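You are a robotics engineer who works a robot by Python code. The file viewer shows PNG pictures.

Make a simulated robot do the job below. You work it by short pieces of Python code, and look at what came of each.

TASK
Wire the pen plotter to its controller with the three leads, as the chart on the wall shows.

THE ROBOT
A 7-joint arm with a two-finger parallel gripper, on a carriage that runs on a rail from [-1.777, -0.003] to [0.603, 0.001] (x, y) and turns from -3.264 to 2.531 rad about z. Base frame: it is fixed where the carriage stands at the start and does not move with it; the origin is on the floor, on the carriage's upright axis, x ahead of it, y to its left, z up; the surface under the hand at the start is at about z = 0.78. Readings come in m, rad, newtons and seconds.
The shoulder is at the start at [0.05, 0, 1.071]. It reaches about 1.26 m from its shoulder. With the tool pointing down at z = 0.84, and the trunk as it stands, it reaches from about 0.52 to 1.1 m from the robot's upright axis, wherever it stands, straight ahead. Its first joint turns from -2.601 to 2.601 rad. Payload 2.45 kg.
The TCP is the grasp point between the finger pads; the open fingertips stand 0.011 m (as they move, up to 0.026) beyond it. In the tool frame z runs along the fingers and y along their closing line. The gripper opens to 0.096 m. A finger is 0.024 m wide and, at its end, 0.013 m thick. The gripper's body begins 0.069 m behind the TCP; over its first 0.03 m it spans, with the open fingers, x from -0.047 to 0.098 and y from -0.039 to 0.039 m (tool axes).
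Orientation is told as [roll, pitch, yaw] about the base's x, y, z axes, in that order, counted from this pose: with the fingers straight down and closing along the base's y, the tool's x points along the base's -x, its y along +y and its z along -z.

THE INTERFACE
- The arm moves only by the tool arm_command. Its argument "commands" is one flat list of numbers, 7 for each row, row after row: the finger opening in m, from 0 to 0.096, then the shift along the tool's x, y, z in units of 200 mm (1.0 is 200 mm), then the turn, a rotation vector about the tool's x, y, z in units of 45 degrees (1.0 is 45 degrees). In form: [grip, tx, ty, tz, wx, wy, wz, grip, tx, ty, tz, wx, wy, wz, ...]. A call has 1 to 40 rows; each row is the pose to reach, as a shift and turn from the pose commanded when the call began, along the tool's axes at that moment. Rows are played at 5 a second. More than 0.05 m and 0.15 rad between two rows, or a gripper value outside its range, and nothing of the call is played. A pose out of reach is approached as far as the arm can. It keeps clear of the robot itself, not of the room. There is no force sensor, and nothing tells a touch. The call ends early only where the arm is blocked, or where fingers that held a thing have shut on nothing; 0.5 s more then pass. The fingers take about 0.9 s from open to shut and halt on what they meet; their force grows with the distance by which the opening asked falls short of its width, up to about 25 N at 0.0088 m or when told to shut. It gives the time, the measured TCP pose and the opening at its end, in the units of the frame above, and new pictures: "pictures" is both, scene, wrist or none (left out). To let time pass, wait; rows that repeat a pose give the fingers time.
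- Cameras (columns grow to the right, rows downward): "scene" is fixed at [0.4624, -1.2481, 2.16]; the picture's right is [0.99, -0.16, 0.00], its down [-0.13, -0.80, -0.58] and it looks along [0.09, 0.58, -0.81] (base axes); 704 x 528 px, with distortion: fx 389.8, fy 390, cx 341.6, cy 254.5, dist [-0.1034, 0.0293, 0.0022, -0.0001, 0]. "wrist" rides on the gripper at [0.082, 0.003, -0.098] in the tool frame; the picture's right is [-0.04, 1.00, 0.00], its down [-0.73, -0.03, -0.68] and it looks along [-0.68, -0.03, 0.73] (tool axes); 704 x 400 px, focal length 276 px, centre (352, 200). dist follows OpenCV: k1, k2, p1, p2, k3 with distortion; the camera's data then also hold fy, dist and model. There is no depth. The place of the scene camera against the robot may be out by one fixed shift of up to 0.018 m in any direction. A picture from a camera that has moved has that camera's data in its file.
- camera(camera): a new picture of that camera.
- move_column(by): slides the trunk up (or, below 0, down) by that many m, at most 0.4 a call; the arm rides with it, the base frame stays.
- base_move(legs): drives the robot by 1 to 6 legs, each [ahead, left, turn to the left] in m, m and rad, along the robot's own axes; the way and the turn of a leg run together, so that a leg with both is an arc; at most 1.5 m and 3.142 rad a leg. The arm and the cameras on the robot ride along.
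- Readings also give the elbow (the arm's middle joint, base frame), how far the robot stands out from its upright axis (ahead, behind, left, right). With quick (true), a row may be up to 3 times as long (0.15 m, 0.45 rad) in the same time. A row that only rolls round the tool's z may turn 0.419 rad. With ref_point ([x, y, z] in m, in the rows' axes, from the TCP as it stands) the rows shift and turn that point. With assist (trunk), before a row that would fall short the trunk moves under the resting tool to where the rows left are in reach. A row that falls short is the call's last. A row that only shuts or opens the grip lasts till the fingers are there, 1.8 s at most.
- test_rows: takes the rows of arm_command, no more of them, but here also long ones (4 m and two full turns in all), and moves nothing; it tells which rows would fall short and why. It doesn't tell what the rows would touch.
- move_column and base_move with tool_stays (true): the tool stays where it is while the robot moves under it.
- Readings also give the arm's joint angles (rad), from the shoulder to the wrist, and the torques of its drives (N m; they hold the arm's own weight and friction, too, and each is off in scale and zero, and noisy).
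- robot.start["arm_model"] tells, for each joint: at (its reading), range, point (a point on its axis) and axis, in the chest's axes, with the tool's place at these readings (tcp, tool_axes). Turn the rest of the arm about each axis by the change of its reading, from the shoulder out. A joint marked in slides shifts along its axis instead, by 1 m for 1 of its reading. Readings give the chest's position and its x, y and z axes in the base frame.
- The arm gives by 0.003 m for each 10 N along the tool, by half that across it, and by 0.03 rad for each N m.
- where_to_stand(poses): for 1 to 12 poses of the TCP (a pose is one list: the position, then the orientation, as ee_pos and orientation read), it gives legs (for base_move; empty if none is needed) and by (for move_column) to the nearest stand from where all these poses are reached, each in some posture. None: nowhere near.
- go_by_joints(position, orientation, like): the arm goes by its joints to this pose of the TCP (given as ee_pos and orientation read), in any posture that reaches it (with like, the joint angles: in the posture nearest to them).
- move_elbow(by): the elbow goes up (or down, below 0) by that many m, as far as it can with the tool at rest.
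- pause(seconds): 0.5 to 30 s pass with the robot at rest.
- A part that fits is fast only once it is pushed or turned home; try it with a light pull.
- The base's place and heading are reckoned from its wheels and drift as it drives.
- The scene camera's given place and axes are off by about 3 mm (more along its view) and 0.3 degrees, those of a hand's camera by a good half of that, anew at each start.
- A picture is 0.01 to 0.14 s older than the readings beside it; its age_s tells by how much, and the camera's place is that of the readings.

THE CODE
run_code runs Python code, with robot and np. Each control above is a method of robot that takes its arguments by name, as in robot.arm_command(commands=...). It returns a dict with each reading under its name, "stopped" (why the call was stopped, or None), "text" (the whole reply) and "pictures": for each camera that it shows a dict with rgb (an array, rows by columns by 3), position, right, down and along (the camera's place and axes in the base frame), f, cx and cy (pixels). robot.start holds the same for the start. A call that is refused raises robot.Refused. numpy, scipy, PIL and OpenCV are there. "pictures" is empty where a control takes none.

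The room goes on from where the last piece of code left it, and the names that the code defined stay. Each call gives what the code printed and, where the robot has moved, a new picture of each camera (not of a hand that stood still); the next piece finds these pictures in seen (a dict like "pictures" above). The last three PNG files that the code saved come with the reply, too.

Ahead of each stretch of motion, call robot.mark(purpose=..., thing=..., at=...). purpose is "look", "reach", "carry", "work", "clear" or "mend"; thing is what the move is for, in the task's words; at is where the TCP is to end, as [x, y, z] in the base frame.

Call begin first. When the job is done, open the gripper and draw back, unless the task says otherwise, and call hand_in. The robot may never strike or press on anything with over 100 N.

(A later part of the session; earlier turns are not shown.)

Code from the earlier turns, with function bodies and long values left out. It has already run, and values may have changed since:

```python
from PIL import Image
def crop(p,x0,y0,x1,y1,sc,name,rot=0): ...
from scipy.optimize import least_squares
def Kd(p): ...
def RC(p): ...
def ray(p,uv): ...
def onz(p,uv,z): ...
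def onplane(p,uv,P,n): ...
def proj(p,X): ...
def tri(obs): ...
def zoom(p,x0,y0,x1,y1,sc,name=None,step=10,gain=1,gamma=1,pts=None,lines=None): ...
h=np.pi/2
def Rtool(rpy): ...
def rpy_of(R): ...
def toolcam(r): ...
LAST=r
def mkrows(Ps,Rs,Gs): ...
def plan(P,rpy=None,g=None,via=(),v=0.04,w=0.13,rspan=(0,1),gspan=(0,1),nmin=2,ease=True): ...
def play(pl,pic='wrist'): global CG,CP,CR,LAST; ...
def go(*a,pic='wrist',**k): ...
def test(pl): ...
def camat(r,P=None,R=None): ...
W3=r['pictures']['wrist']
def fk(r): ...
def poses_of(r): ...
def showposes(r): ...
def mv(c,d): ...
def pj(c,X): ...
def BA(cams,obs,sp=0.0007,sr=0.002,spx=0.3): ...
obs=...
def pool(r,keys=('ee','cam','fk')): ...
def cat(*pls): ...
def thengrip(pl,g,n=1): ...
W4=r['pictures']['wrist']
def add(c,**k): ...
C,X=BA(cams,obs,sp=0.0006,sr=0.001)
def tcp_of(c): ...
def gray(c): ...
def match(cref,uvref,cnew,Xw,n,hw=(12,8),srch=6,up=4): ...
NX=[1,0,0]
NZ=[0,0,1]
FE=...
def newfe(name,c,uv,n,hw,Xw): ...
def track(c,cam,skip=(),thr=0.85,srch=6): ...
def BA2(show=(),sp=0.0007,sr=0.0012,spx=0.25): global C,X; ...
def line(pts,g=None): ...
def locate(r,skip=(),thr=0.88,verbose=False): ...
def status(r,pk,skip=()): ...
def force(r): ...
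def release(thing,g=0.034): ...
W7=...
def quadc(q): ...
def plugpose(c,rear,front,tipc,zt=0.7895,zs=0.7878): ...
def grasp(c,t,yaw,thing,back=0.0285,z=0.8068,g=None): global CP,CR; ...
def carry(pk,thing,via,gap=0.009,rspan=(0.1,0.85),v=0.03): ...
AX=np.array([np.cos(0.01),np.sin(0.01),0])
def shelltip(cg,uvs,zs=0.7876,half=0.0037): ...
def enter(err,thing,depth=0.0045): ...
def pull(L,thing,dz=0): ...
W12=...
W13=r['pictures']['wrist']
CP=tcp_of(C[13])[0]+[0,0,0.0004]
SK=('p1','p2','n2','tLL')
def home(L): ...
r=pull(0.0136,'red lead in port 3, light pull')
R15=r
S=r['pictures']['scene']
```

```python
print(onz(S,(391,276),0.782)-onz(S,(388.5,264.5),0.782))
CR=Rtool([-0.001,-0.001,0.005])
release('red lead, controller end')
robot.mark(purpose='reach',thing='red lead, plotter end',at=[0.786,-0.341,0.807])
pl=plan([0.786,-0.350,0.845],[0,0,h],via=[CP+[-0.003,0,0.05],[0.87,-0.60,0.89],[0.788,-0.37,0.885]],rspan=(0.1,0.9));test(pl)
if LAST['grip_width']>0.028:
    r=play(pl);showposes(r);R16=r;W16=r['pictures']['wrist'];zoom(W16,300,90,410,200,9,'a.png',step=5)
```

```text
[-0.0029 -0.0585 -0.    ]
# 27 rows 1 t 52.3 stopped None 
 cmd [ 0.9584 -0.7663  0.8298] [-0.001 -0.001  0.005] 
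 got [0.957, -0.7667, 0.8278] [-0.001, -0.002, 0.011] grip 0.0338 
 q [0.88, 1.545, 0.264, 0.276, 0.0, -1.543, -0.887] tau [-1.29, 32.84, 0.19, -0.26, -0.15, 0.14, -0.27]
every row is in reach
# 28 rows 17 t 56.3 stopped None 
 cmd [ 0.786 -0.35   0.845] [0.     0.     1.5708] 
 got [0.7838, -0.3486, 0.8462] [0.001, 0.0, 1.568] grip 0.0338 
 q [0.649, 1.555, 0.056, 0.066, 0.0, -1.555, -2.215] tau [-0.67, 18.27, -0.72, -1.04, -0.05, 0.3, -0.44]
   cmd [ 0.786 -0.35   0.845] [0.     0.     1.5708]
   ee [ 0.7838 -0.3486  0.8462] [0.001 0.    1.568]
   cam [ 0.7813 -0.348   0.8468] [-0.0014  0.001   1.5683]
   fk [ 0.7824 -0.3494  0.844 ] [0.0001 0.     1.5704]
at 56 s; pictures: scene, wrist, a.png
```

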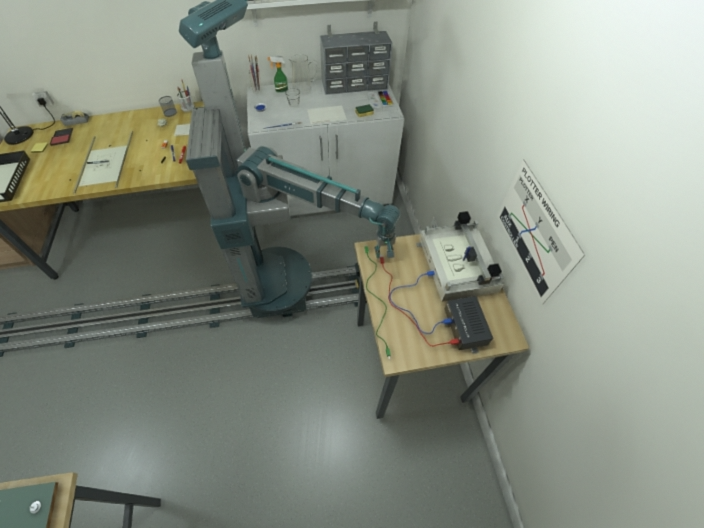

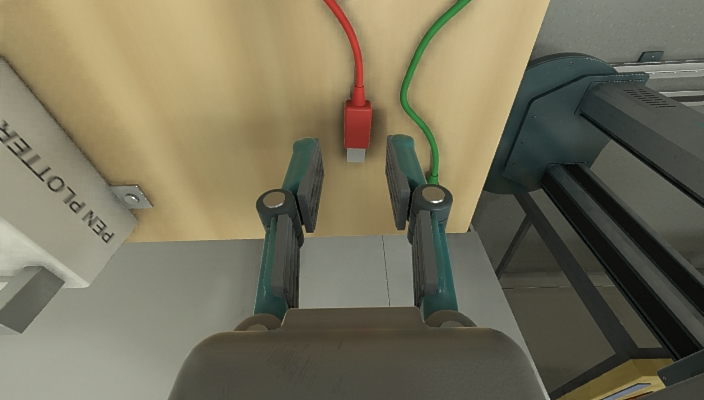

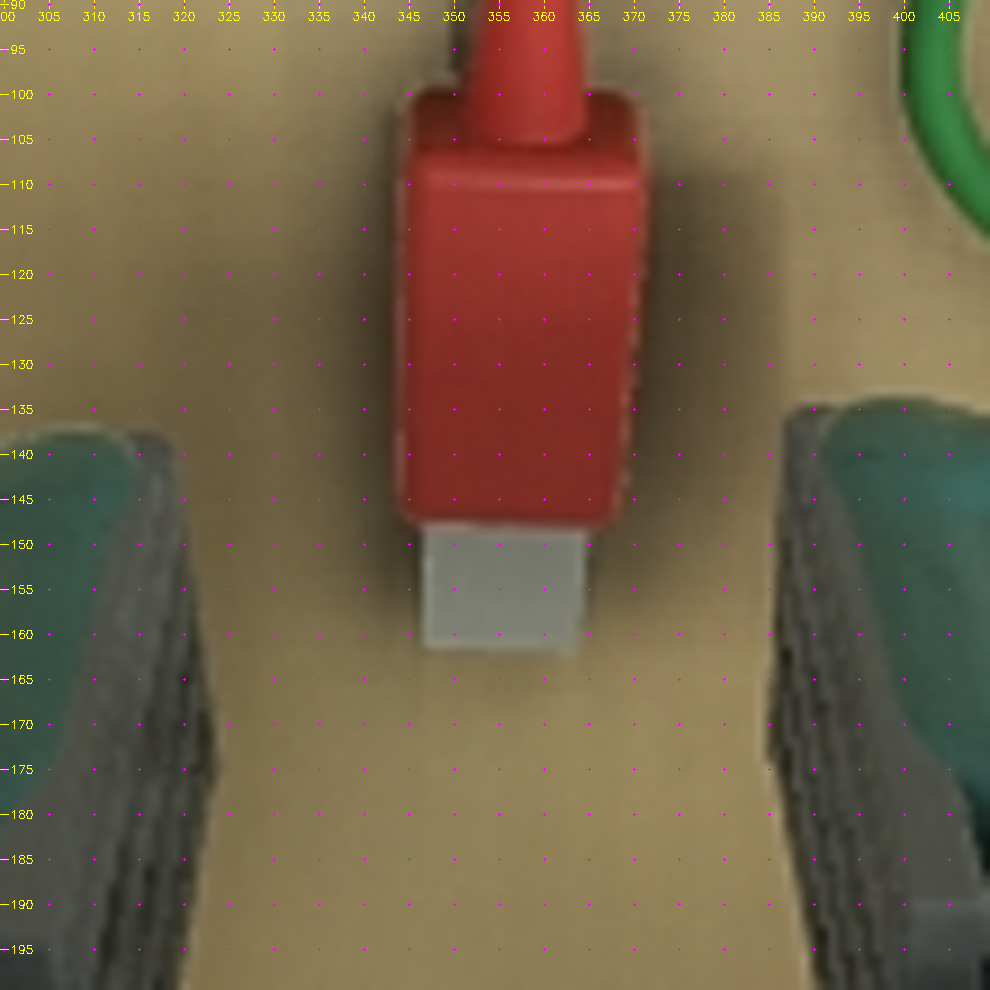

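```python
FE['O']=(4,NX,(14,9));FE['Pt']=(4,NX,(10,8));FE['brk2']=(4,NZ,(6,6));FE['brk']=(4,NZ,(6,6))
track(15,camat(R15,*pool(R15)),skip=SK+('p3',),thr=0.9)
track(16,camat(R16,*pool(R16)),thr=0.85);BA2((16,))
t,yw=plugpose(C[16],[(344.7,108.3),(371.5,109.3)],[(344,147.7),(368.3,148.4)],[(346.5,161.6),(363.6,162)],0.7887,0.787)
print(tcp_of(C[16])[0],[onz(C[16],a,0.781) for a in [(400,97),(403,80),(404,110)]])
```

```text
[('pAUX', 0.97), ('AUX', 0.98), ('PLO', 0.98), ('n3', 0.97), ('tER', 0.97), ('A', 0.99), ('n1', 0.98)]
[('O', 0.93), ('Pt', 0.97)]
faces [0.9738 0.9737 0.0083] rms 0.13710980387312205
16 [ 0.3263 -1.668  -0.1438 -0.1428 -0.0247 -0.6808] [('O', [0.0, -0.1]), ('Pt', [-0.1, 0.0])]
{'shellA': array([ 0.8928, -0.2835,  0.787 ]), 'shellB': array([ 0.9048, -0.2835,  0.7868]), 'rs2': array([ 0.7746, -0.2627,  0.7866]), 'gp': array([ 0.727 , -0.258 ,  0.7831]), 'pX': array([ 0.9734, -0.4021,  0.807 ]), 'pY': array([ 0.9738, -0.4625,  0.8067]), 'pPEN': array([ 0.9742, -0.5227,  0.8068]), 'pAUX': array([ 0.975 , -0.6402,  0.8068]), 'p1': array([ 0.9754, -0.6824,  0.8067]), 'p2': array([ 0.9758, -0.7247,  0.8065]), 'p3': array([ 0.9761, -0.7669,  0.8066])}
rear [ 0.7797 -0.3624  0.7887] front [ 0.7817 -0.336   0.7887] tip [ 0.7828 -0.3242  0.787 ] yaw 1.490876279818685 1.4966996454728116 len 0.038388468956517256 0.026469954574581327 shell w 0.011640060871669834
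[ 0.7829 -0.3504  0.8455] [array([ 0.7547, -0.3652,  0.781 ]), array([ 0.7537, -0.3749,  0.781 ]), array([ 0.7516, -0.357 ,  0.781 ])]
at 56 s; pictures: none, as the robot has not moved
```

```python
CR=Rtool([0,0,1.569])
r=grasp(C[16],t,1.493,'red lead, plotter end',z=0.8064,g=0.0215);R17=r;W17=r['pictures']['wrist']
zoom(W17,325,130,385,215,12,'a.png',step=5,gamma=0.75)
```

```text
# 29 rows 6 t 58.3 stopped None 
 cmd [ 0.7806 -0.3526  0.8064] [0.    0.    1.493] 
 got [0.7819, -0.3526, 0.806] [-0.001, 0.001, 1.499] grip 0.0159 
 q [0.656, 1.489, 0.058, 0.068, 0.0, -1.489, -2.152] tau [-0.41, 18.41, -1.68, -2.23, -0.15, 0.32, -0.29]
   cmd [ 0.7806 -0.3526  0.8064] [0.    0.    1.493]
   ee [ 0.7819 -0.3526  0.806 ] [-0.001  0.001  1.499]
   cam [ 0.7798 -0.3517  0.8075] [-0.0016 -0.0014  1.5003]
   fk [ 0.7817 -0.354   0.8054] [0.     0.0001 1.5005]
at 58 s; pictures: scene, wrist, a.png
```

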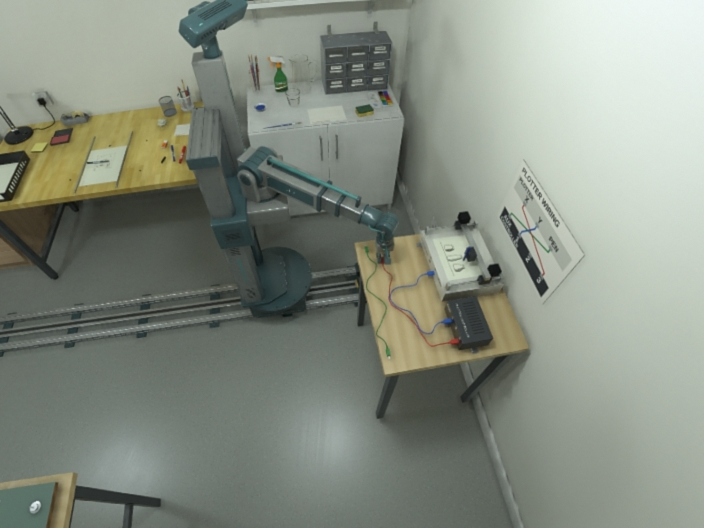

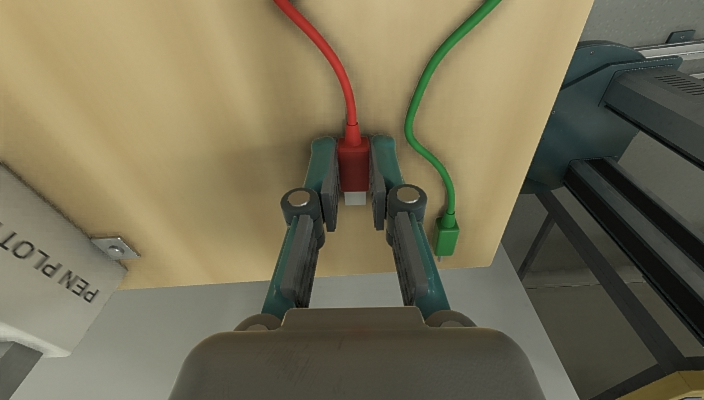

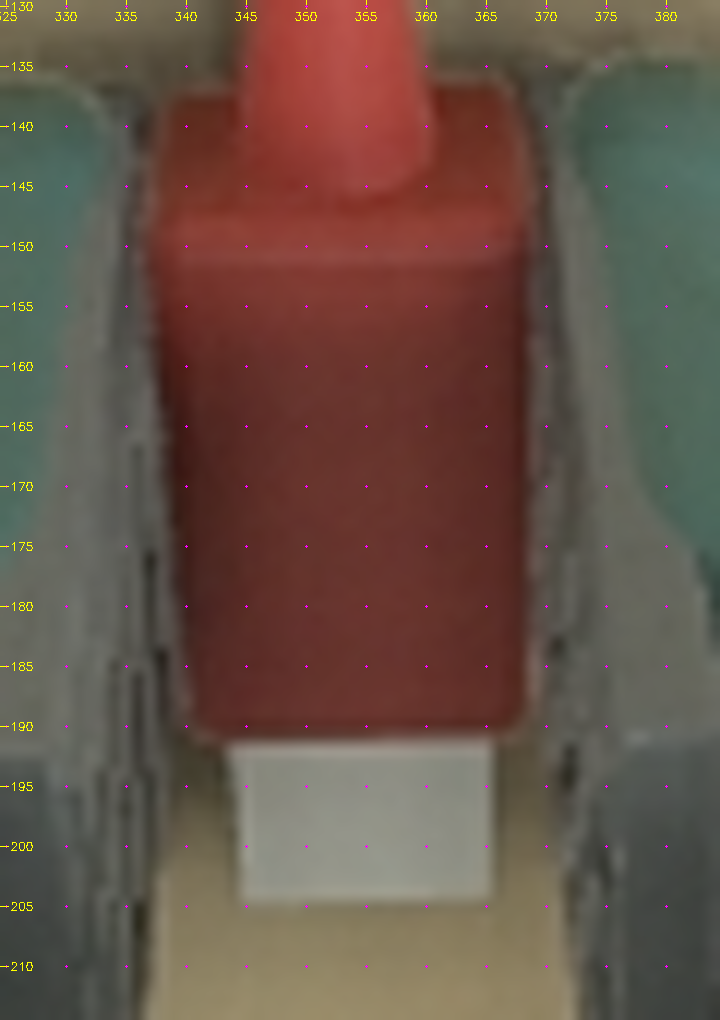

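```python
track(17,camat(R17,*pool(R17)),thr=0.85);BA2((17,))
tip=shelltip(C[17],[(344.5,205),(365.4,204.6)],zs=0.787);print(tip,tcp_of(C[17])[0])
tip1=shelltip(C[4],[(345,205.1),(365.6,204.5)],zs=0.787);Pq,Rq=tcp_of(C[10]);print('seated Y',tip1,(Pq+Rq@tip1-X['pY'])*1000)
CP=tcp_of(C[17])[0]+[0,0,0.0004];CR=Rtool([0,0,1.496])
YAW=0.006
r=carry('pX','red lead to plotter port X',[[0.785,-0.357,0.865],[0.895,-0.402,0.855]],rspan=(0.08,0.8));R18=r;W18=r['pictures']['wrist']
zoom(W18,325,180,385,250,14,'a.png',step=5,gamma=0.7)
```

```text
[('O', 0.93), ('Pt', 0.97)]
faces [0.9739 0.9737 0.0081] rms 0.1374327968453441
17 [ 0.0547 -0.4287 -0.2779  0.0714  0.15   -0.3737] [('O', [0.1, -0.1]), ('Pt', [-0.1, 0.1])]
{'shellA': array([ 0.8928, -0.2834,  0.787 ]), 'shellB': array([ 0.9048, -0.2833,  0.7868]), 'rs2': array([ 0.7746, -0.2626,  0.7865]), 'gp': array([ 0.7269, -0.2579,  0.7831]), 'pX': array([ 0.9734, -0.402 ,  0.807 ]), 'pY': array([ 0.9739, -0.4624,  0.8067]), 'pPEN': array([ 0.9742, -0.5227,  0.8068]), 'pAUX': array([ 0.9751, -0.6401,  0.8068]), 'p1': array([ 0.9754, -0.6823,  0.8067]), 'p2': array([ 0.9758, -0.7247,  0.8065]), 'p3': array([ 0.9761, -0.7669,  0.8066])}
shell w 0.012165173076268734
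[-0.029  -0.0003  0.0228] [ 0.7812 -0.3532  0.806 ]
shell w 0.012011581235191155
seated Y [-0.0291 -0.0001  0.0229] [11.9466  0.1188  0.0952]
# 30 rows 16 t 62.0 stopped None 
 cmd [ 0.9354 -0.4021  0.8297] [0.    0.    0.006] 
 got [0.9352, -0.4028, 0.8291] [0.001, 0.005, 0.01] grip 0.0159 
 q [0.583, 1.538, 0.134, 0.145, -0.002, -1.541, -0.588] tau [-0.41, 24.0, 0.05, -0.8, -0.17, 0.31, -0.32]
   cmd [ 0.9354 -0.4021  0.8297] [0.    0.    0.006]
   ee [ 0.9352 -0.4028  0.8291] [0.001 0.005 0.01 ]
   cam [ 0.9351 -0.4018  0.8314] [0.0009 0.0049 0.0079]
   fk [ 0.935  -0.4038  0.829 ] [-0.      0.0037  0.0095]
at 62 s; pictures: scene, wrist, a.png
```

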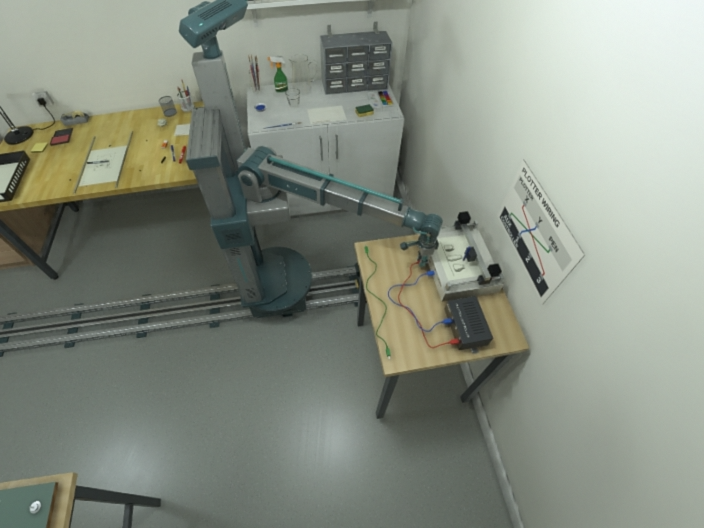

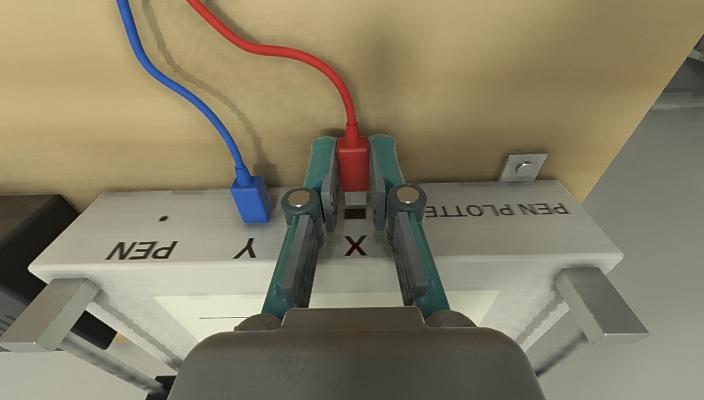

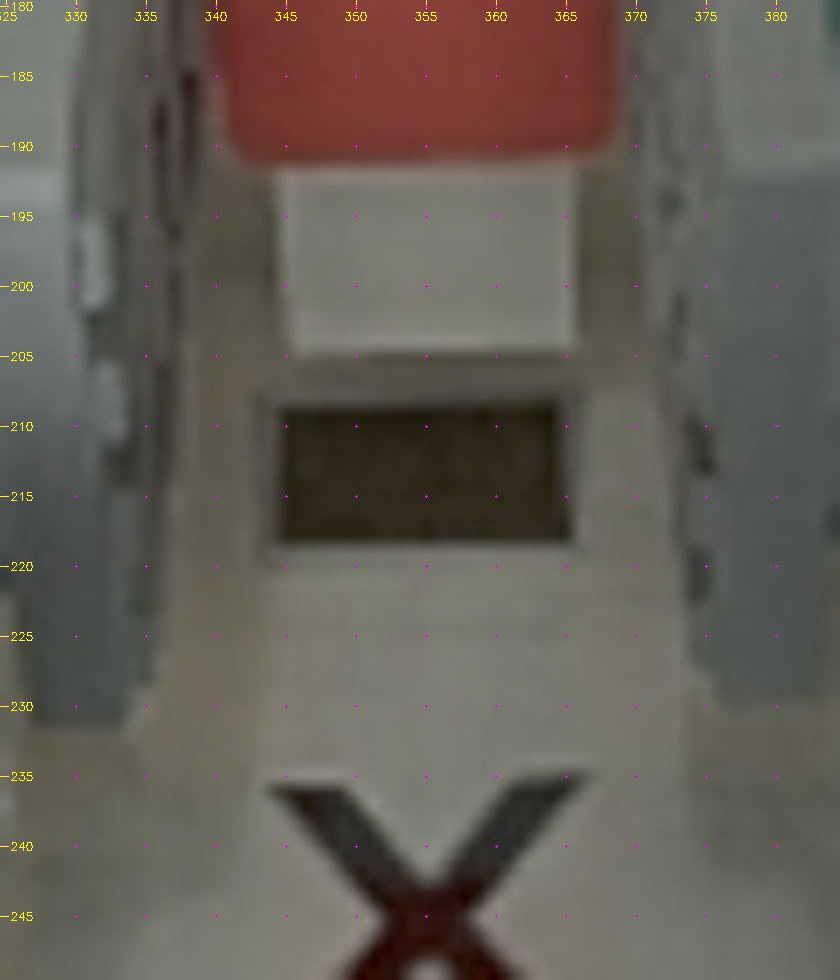

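```python
FE['O']=(5,NX,(14,9));FE['Pt']=(5,NX,(10,7));FE['brk2']=(5,NZ,(6,6));FE['brk']=(5,NZ,(6,6))
SK=('pY','ER','pAUX','p1','AUX','A','PLO','tTER','n1')
track(18,camat(R18,*pool(R18)),skip=SK+('pX',),thr=0.88)
add(18,pX=quadc([(344.5,208.7),(364.7,208.1),(365.3,218.3),(344.3,218.6)]));BA2((18,))
tip[1]=-0.0001
P,R=tcp_of(C[18]);err=P+R@tip-X['pX'];print(P,rpy_of(R),'tip-port',err*1000)
if abs(err[1])<0.0015 and abs(err[2])<0.0012:
    r=enter(err,'red lead into plotter port X',0.0045);c=status(r,'pX',SK);print(force(r));zoom(r['pictures']['wrist'],325,170,385,230,14,'a.png',step=5,gamma=0.7)
```

```text
[('X', 0.98), ('pPEN', 1.0), ('O', 0.96), ('Pt', 0.97), ('Y', 0.98), ('EN', 0.96)]
faces [0.9739 0.9737 0.0082] rms 0.1375502916858109
18 [-1.1494  0.633  -0.1426  0.2684  0.2011  0.3884] [('O', [0.0, 0.0]), ('Pt', [0.0, -0.1]), ('X', [-0.1, -0.0]), ('pX', [0.4, 0.1]), ('pPEN', [0.0, -0.0]), ('Y', [-0.2, 0.0]), ('EN', [0.0, -0.1])]
{'shellA': array([ 0.8929, -0.2835,  0.787 ]), 'shellB': array([ 0.9049, -0.2835,  0.7869]), 'rs2': array([ 0.7748, -0.2628,  0.7866]), 'gp': array([ 0.7271, -0.2581,  0.7832]), 'pX': array([ 0.9733, -0.4023,  0.8071]), 'pY': array([ 0.9739, -0.4625,  0.8067]), 'pPEN': array([ 0.9742, -0.5227,  0.8069]), 'pAUX': array([ 0.9751, -0.6402,  0.8068]), 'p1': array([ 0.9754, -0.6823,  0.8068]), 'p2': array([ 0.9759, -0.7247,  0.8066]), 'p3': array([ 0.9761, -0.7669,  0.8067])}
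[ 0.9339 -0.4021  0.8297] [0.0009 0.0047 0.0095] tip-port [-10.5463   0.3574  -0.3333]
# 31 rows 6 t 63.4 stopped None 
 cmd [ 0.9505 -0.4023  0.8301] [0.    0.    0.006] 
 got [0.945, -0.4025, 0.83] [0.001, 0.012, 0.011] grip 0.0159 
 q [0.572, 1.538, 0.14, 0.15, -0.005, -1.55, -0.579] tau [-4.33, 26.93, 6.46, 7.15, 0.9, 1.78, -0.19]
marks 6 rms 0.11 corr [-1.5028  0.8992 -1.256   0.0421  0.247   0.2787]
tcp [ 0.9441 -0.4012  0.8299] [0.002  0.0119 0.0112] tip-port mm [-0.59  1.29 -0.31] cmd-tcp [ 6.42 -1.03  0.25]
[ 9.1 -0.7]
at 63 s; pictures: scene, wrist, a.png
```

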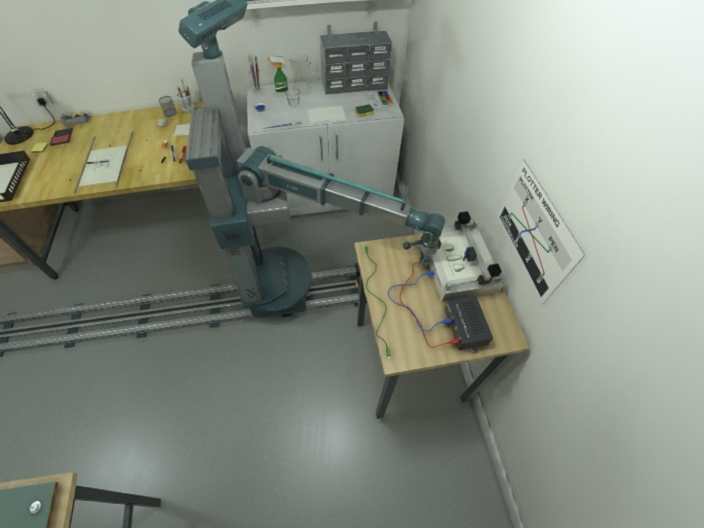

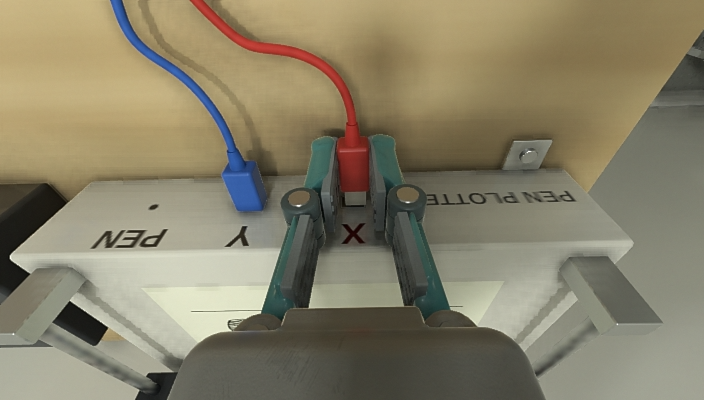

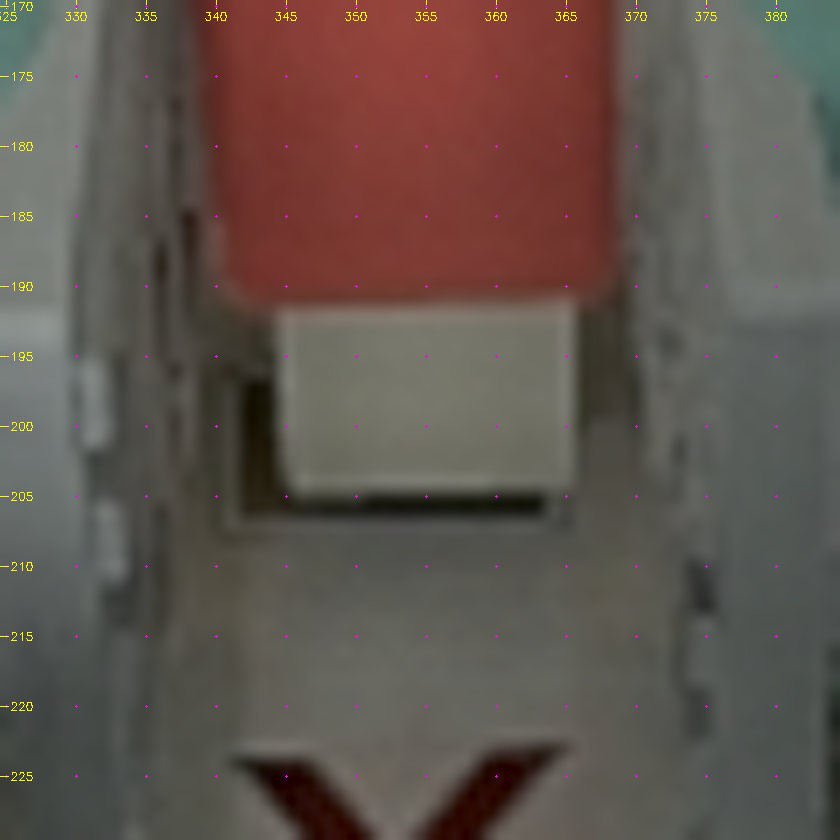

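```python
b=CP.copy();dl=np.array([0,-0.0013,0.0004])
robot.mark(purpose='mend',thing='red plug caught on the edge of port X',at=list(b-AX*0.006+dl))
r=play(line([b-AX*0.0055,b-AX*0.0068+dl,b-AX*0.006+dl]));c=status(r,'pX',SK);print(force(r));zoom(r['pictures']['wrist'],325,170,385,230,14,'a.png',step=5,gamma=0.7)
```

```text
# 32 rows 3 t 64.4 stopped None 
 cmd [ 0.9445 -0.4036  0.8305] [0.    0.    0.006] 
 got [0.9444, -0.4026, 0.8289] [0.003, 0.003, 0.01] grip 0.0159 
 q [0.576, 1.538, 0.138, 0.148, -0.002, -1.541, -0.583] tau [-0.86, 24.36, -0.29, -0.79, -0.1, 0.22, -0.27]
marks 6 rms 0.07 corr [-0.8335  0.6316 -0.4589 -0.5149  0.2066  0.6112]
tcp [ 0.9435 -0.402   0.8299] [0.0012 0.0038 0.0106] tip-port mm [-0.92  0.52 -0.11] cmd-tcp [ 0.94 -1.66  0.69]
[-0.1 -0.3]
at 64 s; pictures: scene, wrist, a.png
```

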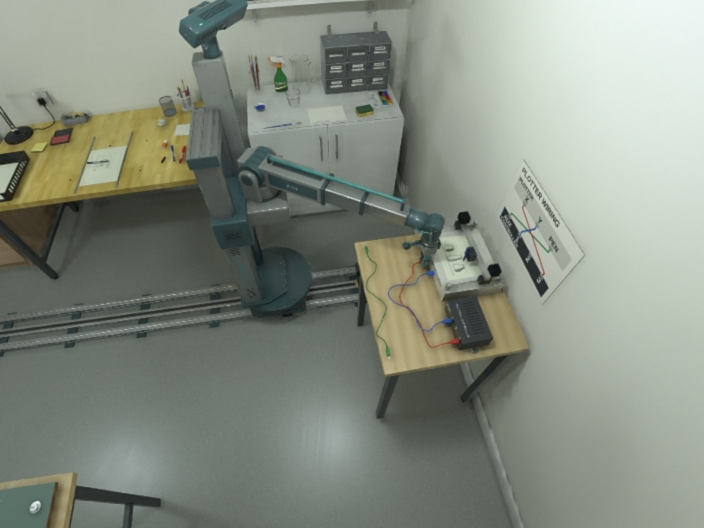

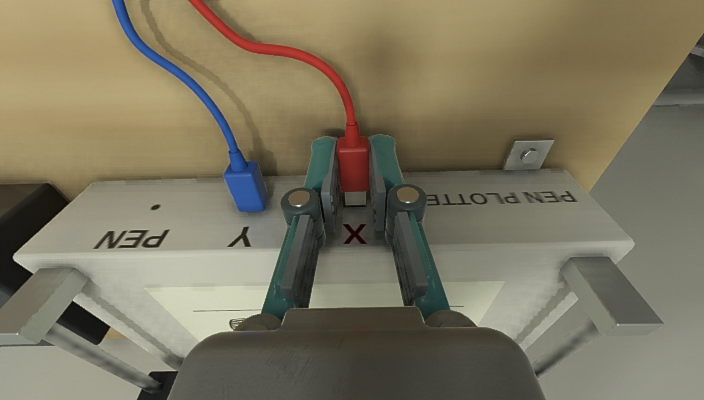

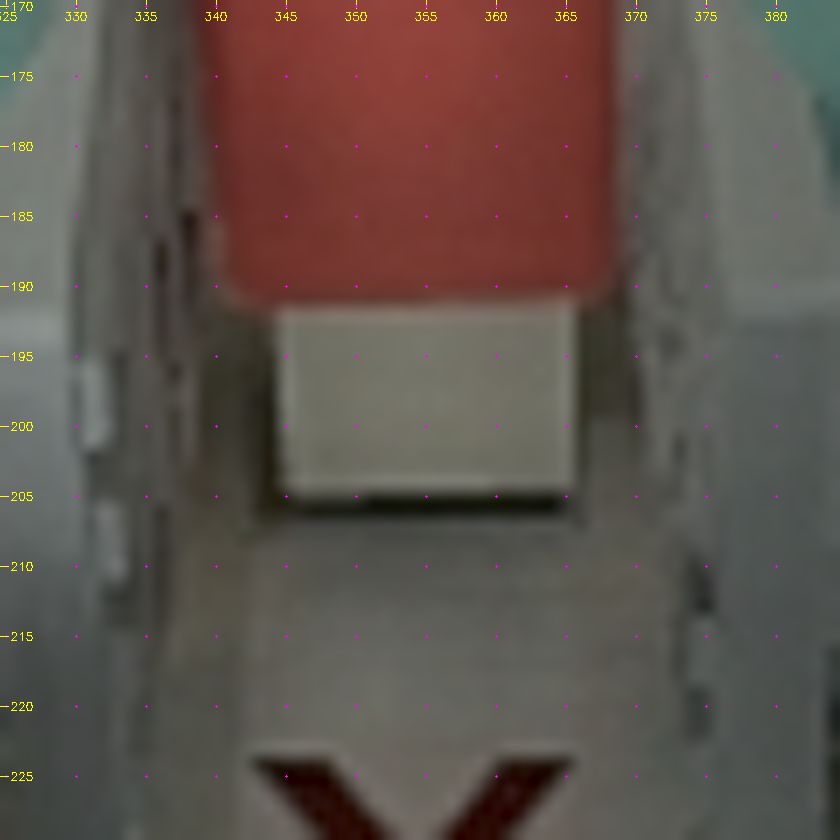

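```python
b=CP+[0,-0.0006,0.0003]
robot.mark(purpose='work',thing='red lead into plotter port X',at=list(b+AX*0.012))
r=play(line([b,b+AX*0.0015,b+AX*0.0035,b+AX*0.0055]));c=status(r,'pX',SK);F=force(r);print(F);zoom(r['pictures']['wrist'],325,170,385,230,14,'a.png',step=5,gamma=0.7)
P,R=tcp_of(c);d=(P+R@tip-X['pX'])[0]
if d>0.0012 and F[0]<7:
    r=home(0.0115-d+(19-F[0])*0.00042);c=status(r,'pX',SK);print(force(r));zoom(r['pictures']['wrist'],325,170,385,230,14,'b.png',step=5,gamma=0.7)
```

```text
# 33 rows 4 t 65.5 stopped None 
 cmd [ 0.95   -0.4042  0.8308] [0.    0.    0.006] 
 got [0.9474, -0.4048, 0.83] [0.001, 0.006, 0.01] grip 0.0159 
 q [0.574, 1.538, 0.141, 0.15, -0.003, -1.545, -0.579] tau [-3.06, 25.13, 2.26, 1.65, 0.23, 0.69, -0.2]
marks 6 rms 0.11 corr [-0.6206  0.8319 -0.6558 -0.3585  0.1539  0.5161]
tcp [ 0.947  -0.4029  0.8297] [0.0007 0.007  0.0098] tip-port mm [ 2.51 -0.49 -0.35] cmd-tcp [ 2.94 -1.23  1.13]
[3.8 0.7]
# 34 rows 6 t 66.9 stopped None 
 cmd [ 0.9654 -0.404   0.8308] [0.    0.    0.006] 
 got [0.9574, -0.4031, 0.8298] [0.001, 0.017, 0.008] grip 0.0159 
 q [0.565, 1.538, 0.147, 0.155, -0.007, -1.552, -0.567] tau [-7.24, 26.59, 12.15, 10.84, 1.71, 2.84, -0.21]
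marks 6 rms 0.09 corr [-0.696   0.3997 -0.7728 -0.2118  0.2146  1.4362]
tcp [ 0.9568 -0.4029  0.8299] [0.0014 0.0156 0.0082] tip-port mm [12.12 -0.47 -0.45] cmd-tcp [ 8.51 -1.13  0.99]
[15.2 -0.1]
at 67 s; pictures: scene, wrist, a.png, b.png
```

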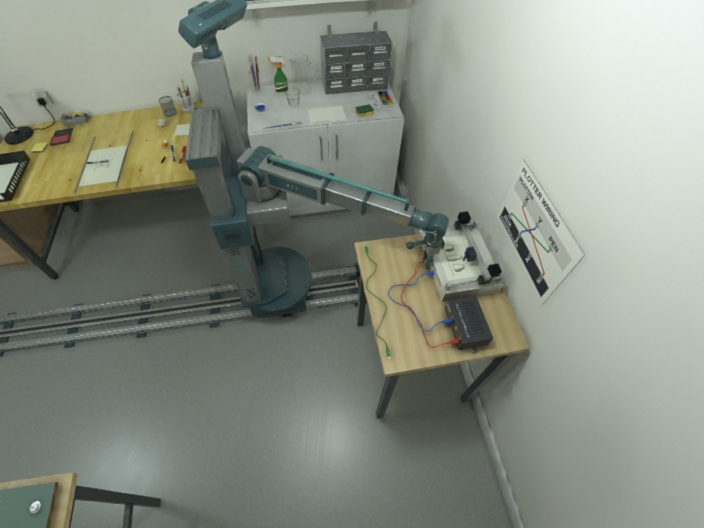

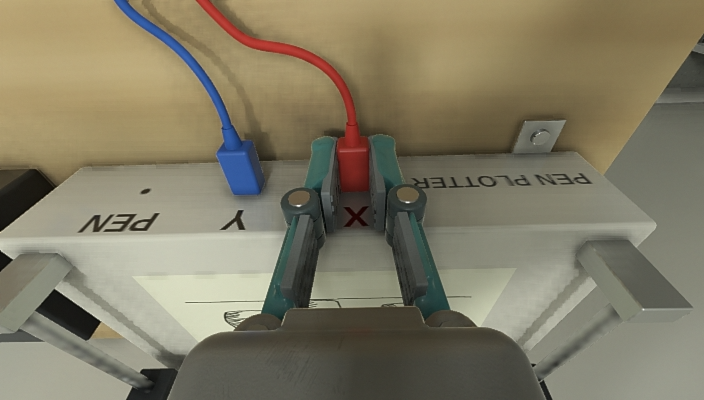

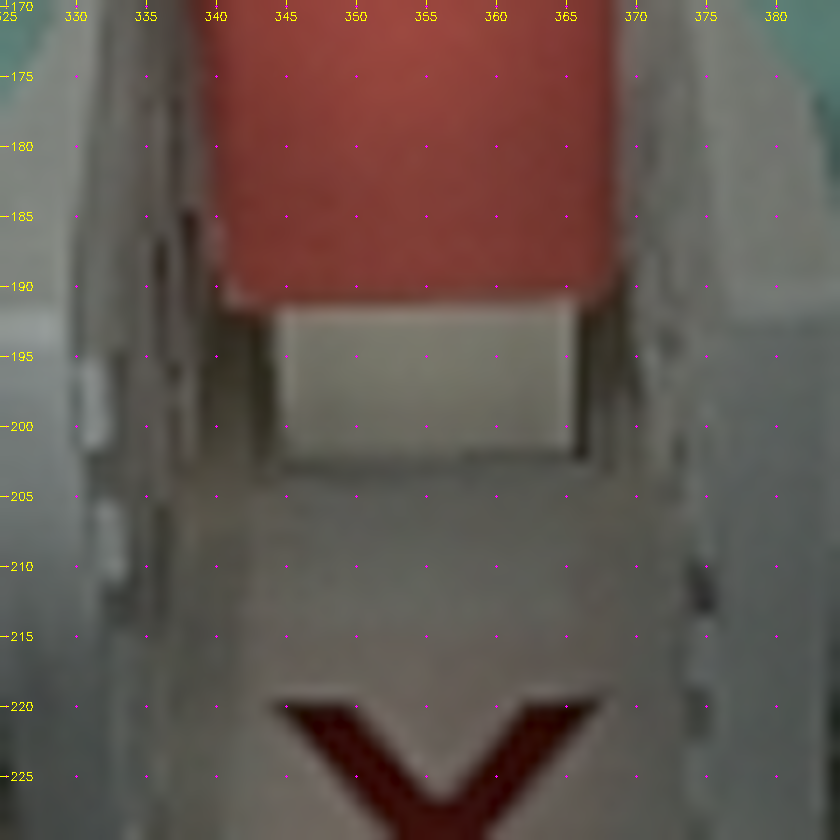

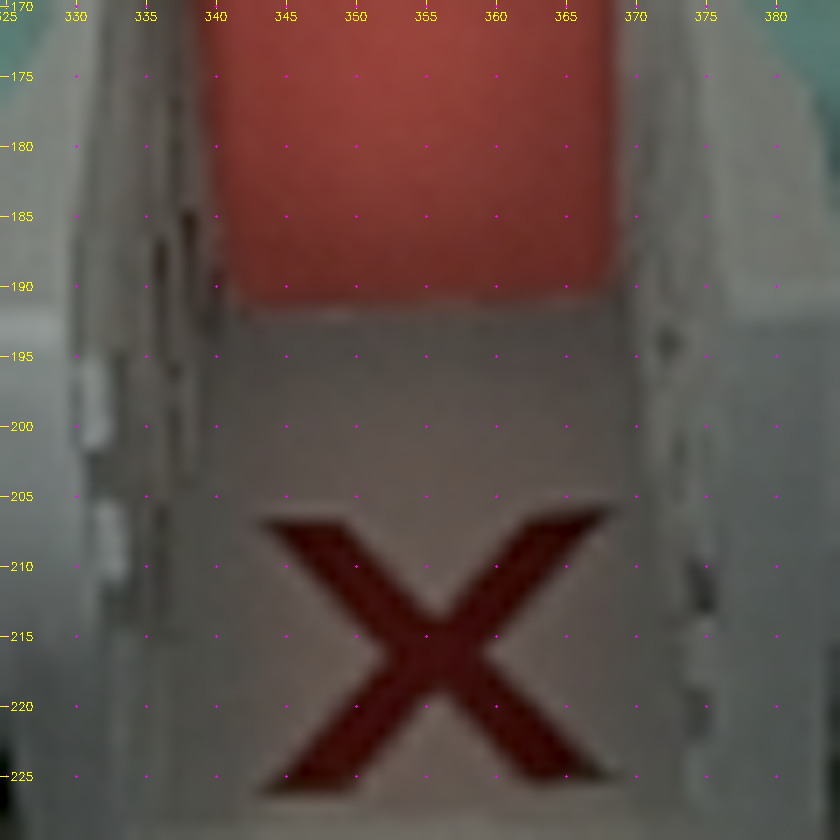

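```python
r=pull(0.0098,'red lead in port X, light pull');c=status(r,'pX',SK);print(force(r));R19=r
S=r['pictures']['scene'];zoom(S,350,225,510,380,7,'a.png')
im=[zoom(W4,612,195,652,230,14,step=5),zoom(W17,422,235,462,270,14,step=5),zoom(W3,592,175,632,210,14,step=5)]
im2=[zoom(W12,95,70,135,105,14,step=5),zoom(W13,48,88,88,123,14,step=5),zoom(W7,40,132,80,167,14,step=5)]
Image.fromarray(np.vstack([np.hstack(im),np.hstack(im2)])).save('b.png')
```

```text
# 35 rows 3 t 67.8 stopped None 
 cmd [ 0.9556 -0.4041  0.8308] [0.    0.    0.006] 
 got [0.9572, -0.403, 0.8296] [-0.002, 0.004, 0.007] grip 0.0159 
 q [0.569, 1.538, 0.143, 0.154, -0.002, -1.539, -0.571] tau [-0.28, 24.85, -2.52, -2.79, -0.1, -0.26, -0.37]
marks 6 rms 0.09 corr [-0.614   0.5572  0.461   0.3504  0.1703  1.3586]
tcp [ 0.9567 -0.4028  0.8296] [-0.0007  0.0027  0.0078] tip-port mm [12.27 -0.41 -0.31] cmd-tcp [-1.15 -1.35  1.22]
[-2.4  0.3]
at 68 s; pictures: scene, wrist, a.png, b.png
```

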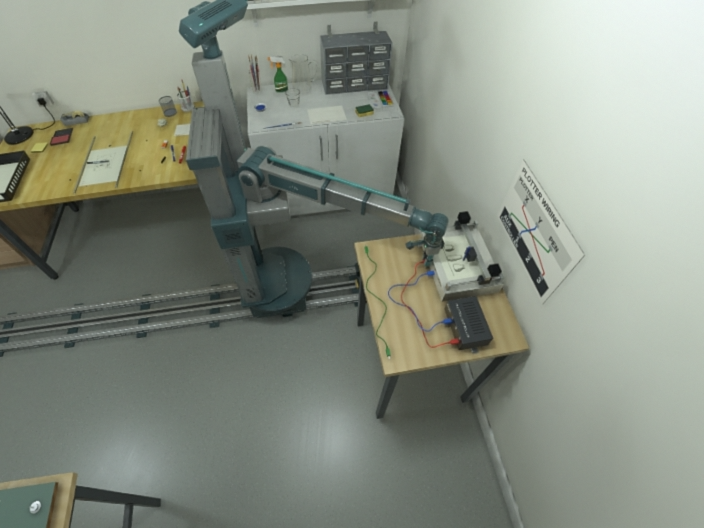

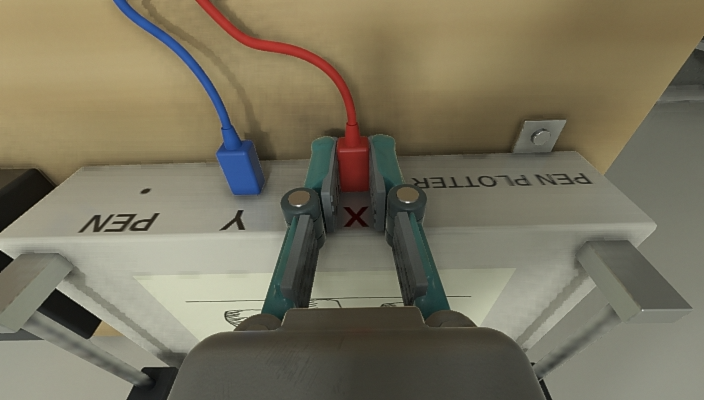

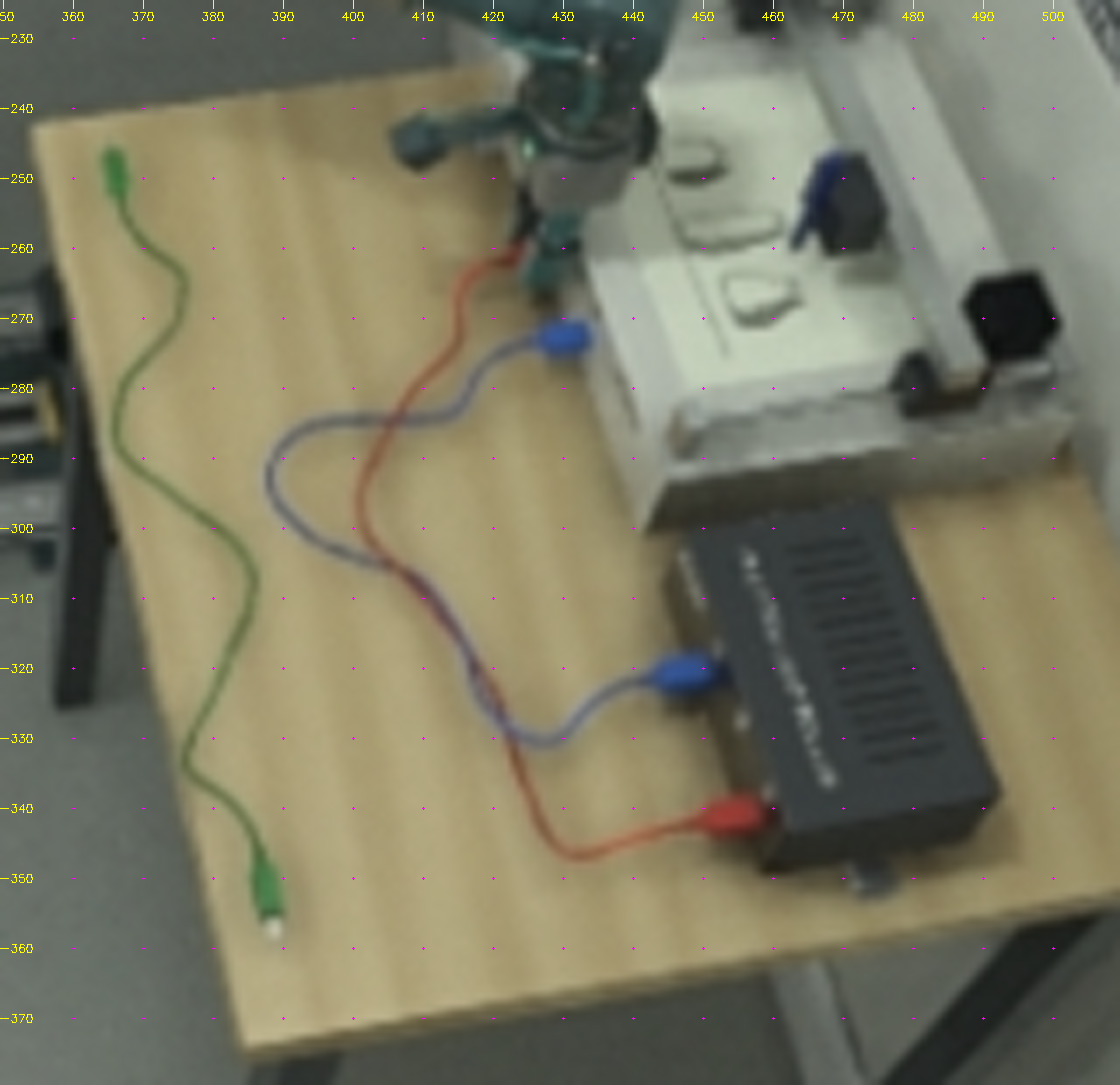

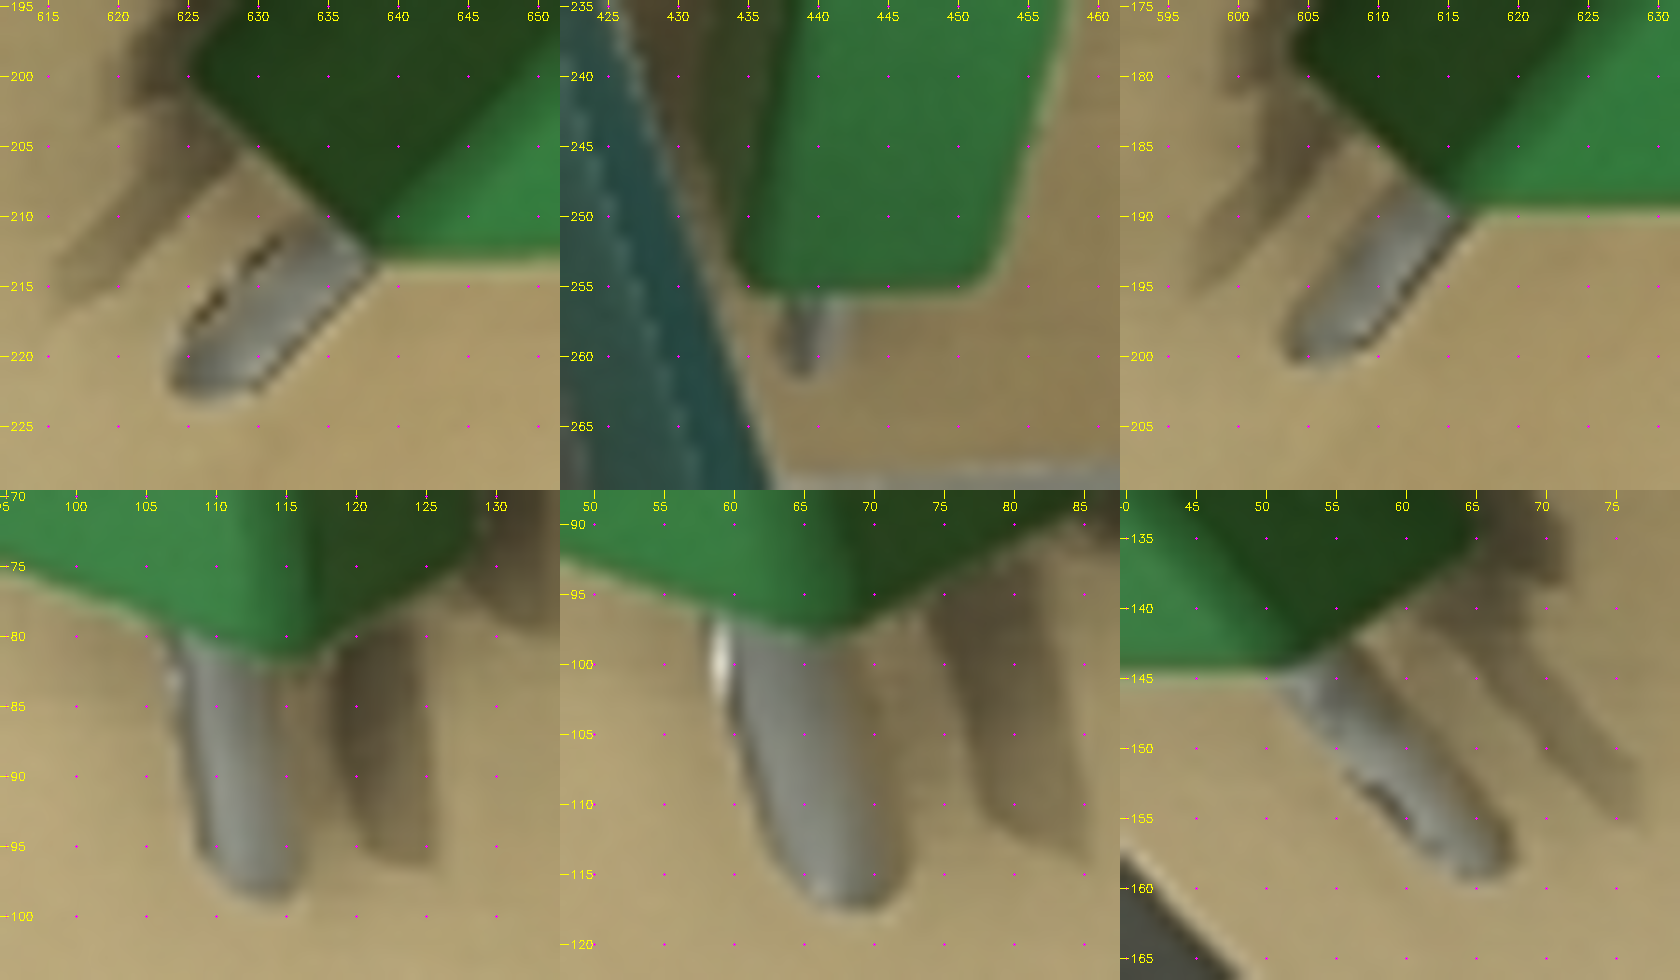

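```python
track(19,camat(R19,*pool(R19)),skip=SK+('pX',),thr=0.9)
obs['gp']={2:(548,179.8),3:(605.8,198.3),4:(626.5,220.3),17:(439.3,259.5)};obs['gq']={12:(112.8,96.3),13:(67.5,114),7:(64.5,157.3)}
BA2((17,12,13,7));print(X['gp'],X['gq'])
def fitplug(c,pts,x0,zc):
    def mod(p):
        x,y,yw,L,W,Hh,Lp=p;u=np.array([np.cos(yw),np.sin(yw),0]);v=np.array([-u[1],u[0],0]);T=np.array([x,y,zc])
        return np.array([T-u*(Lp*a[0]+L*a[1])+v*W/2*a[2]+np.array([0,0,Hh/2*a[3]]) for a,_ in pts])
    o=least_squares(lambda p:(pj(c,mod(p))-np.array([u for _,u in pts])).ravel(),x0,x_scale=0.001);print(o.x,np.round(o.fun,1));return o.x
gL=fitplug(C[4],[((0,0,0,0),(626.5,220.3)),((1,1,-1,1),(672.5,177)),((1,1,1,1),(697,176.2)),((1,0,-1,1),(638.5,213.2)),((1,0,1,1),(659.7,212.8)),((1,0,-1,-1),(624.2,200)),((1,1,-1,-1),(657,163))],[0.727,-0.258,h,0.028,0.012,0.012,0.014],X['gp'][2])
gR=fitplug(C[12],[((0,0,0,0),(112.8,96.3)),((1,1,-1,1),(77.3,15)),((1,1,1,1),(108.5,27)),((1,0,-1,1),(88.8,72.5)),((1,0,1,1),(116,82.5)),((1,0,1,-1),(128.8,74.5)),((1,1,1,-1),(123.3,21.5))],[0.71,-0.78,-h,0.028,0.012,0.012,0.014],X['gq'][2])
rL=fitplug(C[4],[((0,0,0,0),(543.3,219.3)),((1,1,-1,1),(555,178)),((1,1,1,1),(585.5,174.7)),((1,0,-1,1),(540.2,213.8)),((1,0,1,1),(567.3,210.8)),((1,0,-1,-1),(531.3,201.5)),((1,1,-1,-1),(543.8,166))],[0.78,-0.26,h,0.028,0.016,0.01,0.012],0.783)
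```

```text
[('X', 0.97), ('pPEN', 0.99), ('O', 0.95), ('Pt', 0.99), ('Y', 0.98), ('EN', 0.97)]
faces [0.9739 0.9738 0.0076] rms 0.13537348181362582
17 [ 0.2747 -0.6643 -0.448  -0.097  -0.4697 -0.1697] [('gp', [-0.0, -0.1]), ('O', [0.1, -0.1]), ('Pt', [-0.1, 0.2])]
12 [ 0.6214  0.9117  0.6079  0.0637 -0.3203  0.2521] [('p2', [0.0, 0.0]), ('p3', [-0.0, 0.0]), ('n3', [0.1, -0.0]), ('tER', [-0.0, -0.0]), ('tLL', [0.0, -0.0]), ('gq', [-0.0, -0.0])]
13 [ 0.6778  0.9776 -0.1257  0.0849 -0.6597  0.3296] [('p2', [-0.0, -0.0]), ('p3', [-0.1, -0.0]), ('n3', [0.1, -0.0]), ('tER', [0.1, 0.0]), ('tLL', [-0.0, 0.0]), ('gq', [0.0, -0.0])]
7 [ 1.6801  1.4064 -0.434   0.4483  0.0158  0.3606] [('p2', [0.1, 0.0]), ('p3', [0.1, 0.1]), ('bs1', [0.0, -0.1]), ('bs2', [0.0, -0.1]), ('n3', [-0.1, 0.1]), ('tER', [-0.0, -0.0]), ('tLL', [-0.0, -0.1]), ('gq', [-0.0, 0.1])]
{'shellA': array([ 0.893 , -0.2836,  0.787 ]), 'shellB': array([ 0.905 , -0.2836,  0.7869]), 'rs2': array([ 0.7752, -0.2633,  0.7872]), 'gp': array([ 0.7282, -0.2597,  0.7835]), 'pX': array([ 0.9734, -0.4024,  0.8071]), 'pY': array([ 0.974 , -0.4626,  0.8067]), 'pPEN': array([ 0.9742, -0.5228,  0.8069]), 'pAUX': array([ 0.9751, -0.6402,  0.8069]), 'p1': array([ 0.9754, -0.6824,  0.8068]), 'p2': array([ 0.9758, -0.7247,  0.8066]), 'p3': array([ 0.976 , -0.7668,  0.8067])}
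[ 0.7282 -0.2597  0.7835] [ 0.7129 -0.7849  0.7834]
[ 0.7276 -0.2592  1.5467  0.0269  0.0122  0.0113  0.013 ] [ 0.6  0.5  1.  -0.5  0.2 -0.1 -0.3 -0.4 -0.5 -0.2  0.1 -0.2 -1.   0.9]
[ 0.713  -0.7848 -1.5951  0.027   0.0119  0.0114  0.0132] [ 0.2 -0.   0.1 -0.4 -0.2  0.1  0.   0.1 -0.1 -0.2  0.   0.1  0.1  0.4]
[ 0.7809 -0.2623  1.7029  0.0272  0.015   0.011   0.0118] [-0.2 -0.1 -0.2  0.3 -0.  -0.3  0.   0.2  0.   0.1  0.  -0.2  0.3  0. ]
at 68 s; pictures: none, as the robot has not moved
```

```python
CR=Rtool([0,0.003,0.008])
release('red lead, plotter end',0.032)
CP=CP+[-0.0008,0.001,-0.001]
yw=gR[2];u=np.array([np.cos(yw),np.sin(yw),0]);G=np.array([gR[0],gR[1],0.806])-0.0297*u
robot.mark(purpose='reach',thing='green lead, controller end',at=list(G))
Hh=G-0.004*u+[0,0,0.031]
pl=plan(Hh,[0,0,yw],via=[CP+[-0.003,0,0.05],[0.85,-0.56,0.89],Hh+[0.008,0.02,0.045]],rspan=(0.1,0.9));test(pl)
if LAST['grip_width']>0.028:
    r=play(pl);showposes(r);R20=r;W20=r['pictures']['wrist'];zoom(W20,310,100,400,200,10,'a.png',step=5)
```

```text
# 36 rows 1 t 68.3 stopped None 
 cmd [ 0.9571 -0.4041  0.8308] [0.    0.003 0.008] 
 got [0.956, -0.4039, 0.8299] [-0.002, 0.001, 0.008] grip 0.0321 
 q [0.569, 1.538, 0.143, 0.154, -0.002, -1.538, -0.571] tau [-1.26, 24.9, -0.27, -1.31, -0.21, 0.18, -0.29]
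every row is in reach
# 37 rows 17 t 72.2 stopped None 
 cmd [ 0.7138 -0.7512  0.837 ] [ 0.      0.     -1.5951] 
 got [0.7137, -0.7518, 0.839] [0.003, -0.001, -1.593] grip 0.0321 
 q [1.091, 1.552, 0.19, 0.199, 0.002, -1.548, 0.508] tau [-0.41, 27.94, -0.01, -0.74, -0.17, 0.33, -0.31]
   cmd [ 0.7138 -0.7512  0.837 ] [ 0.      0.     -1.5951]
   ee [ 0.7137 -0.7518  0.839 ] [ 0.003 -0.001 -1.593]
   cam [ 0.7148 -0.7519  0.8395] [ 0.0025 -0.004  -1.5952]
   fk [ 0.7134 -0.7513  0.8376] [ 0.0036 -0.0025 -1.5946]
at 72 s; pictures: scene, wrist, a.png
```

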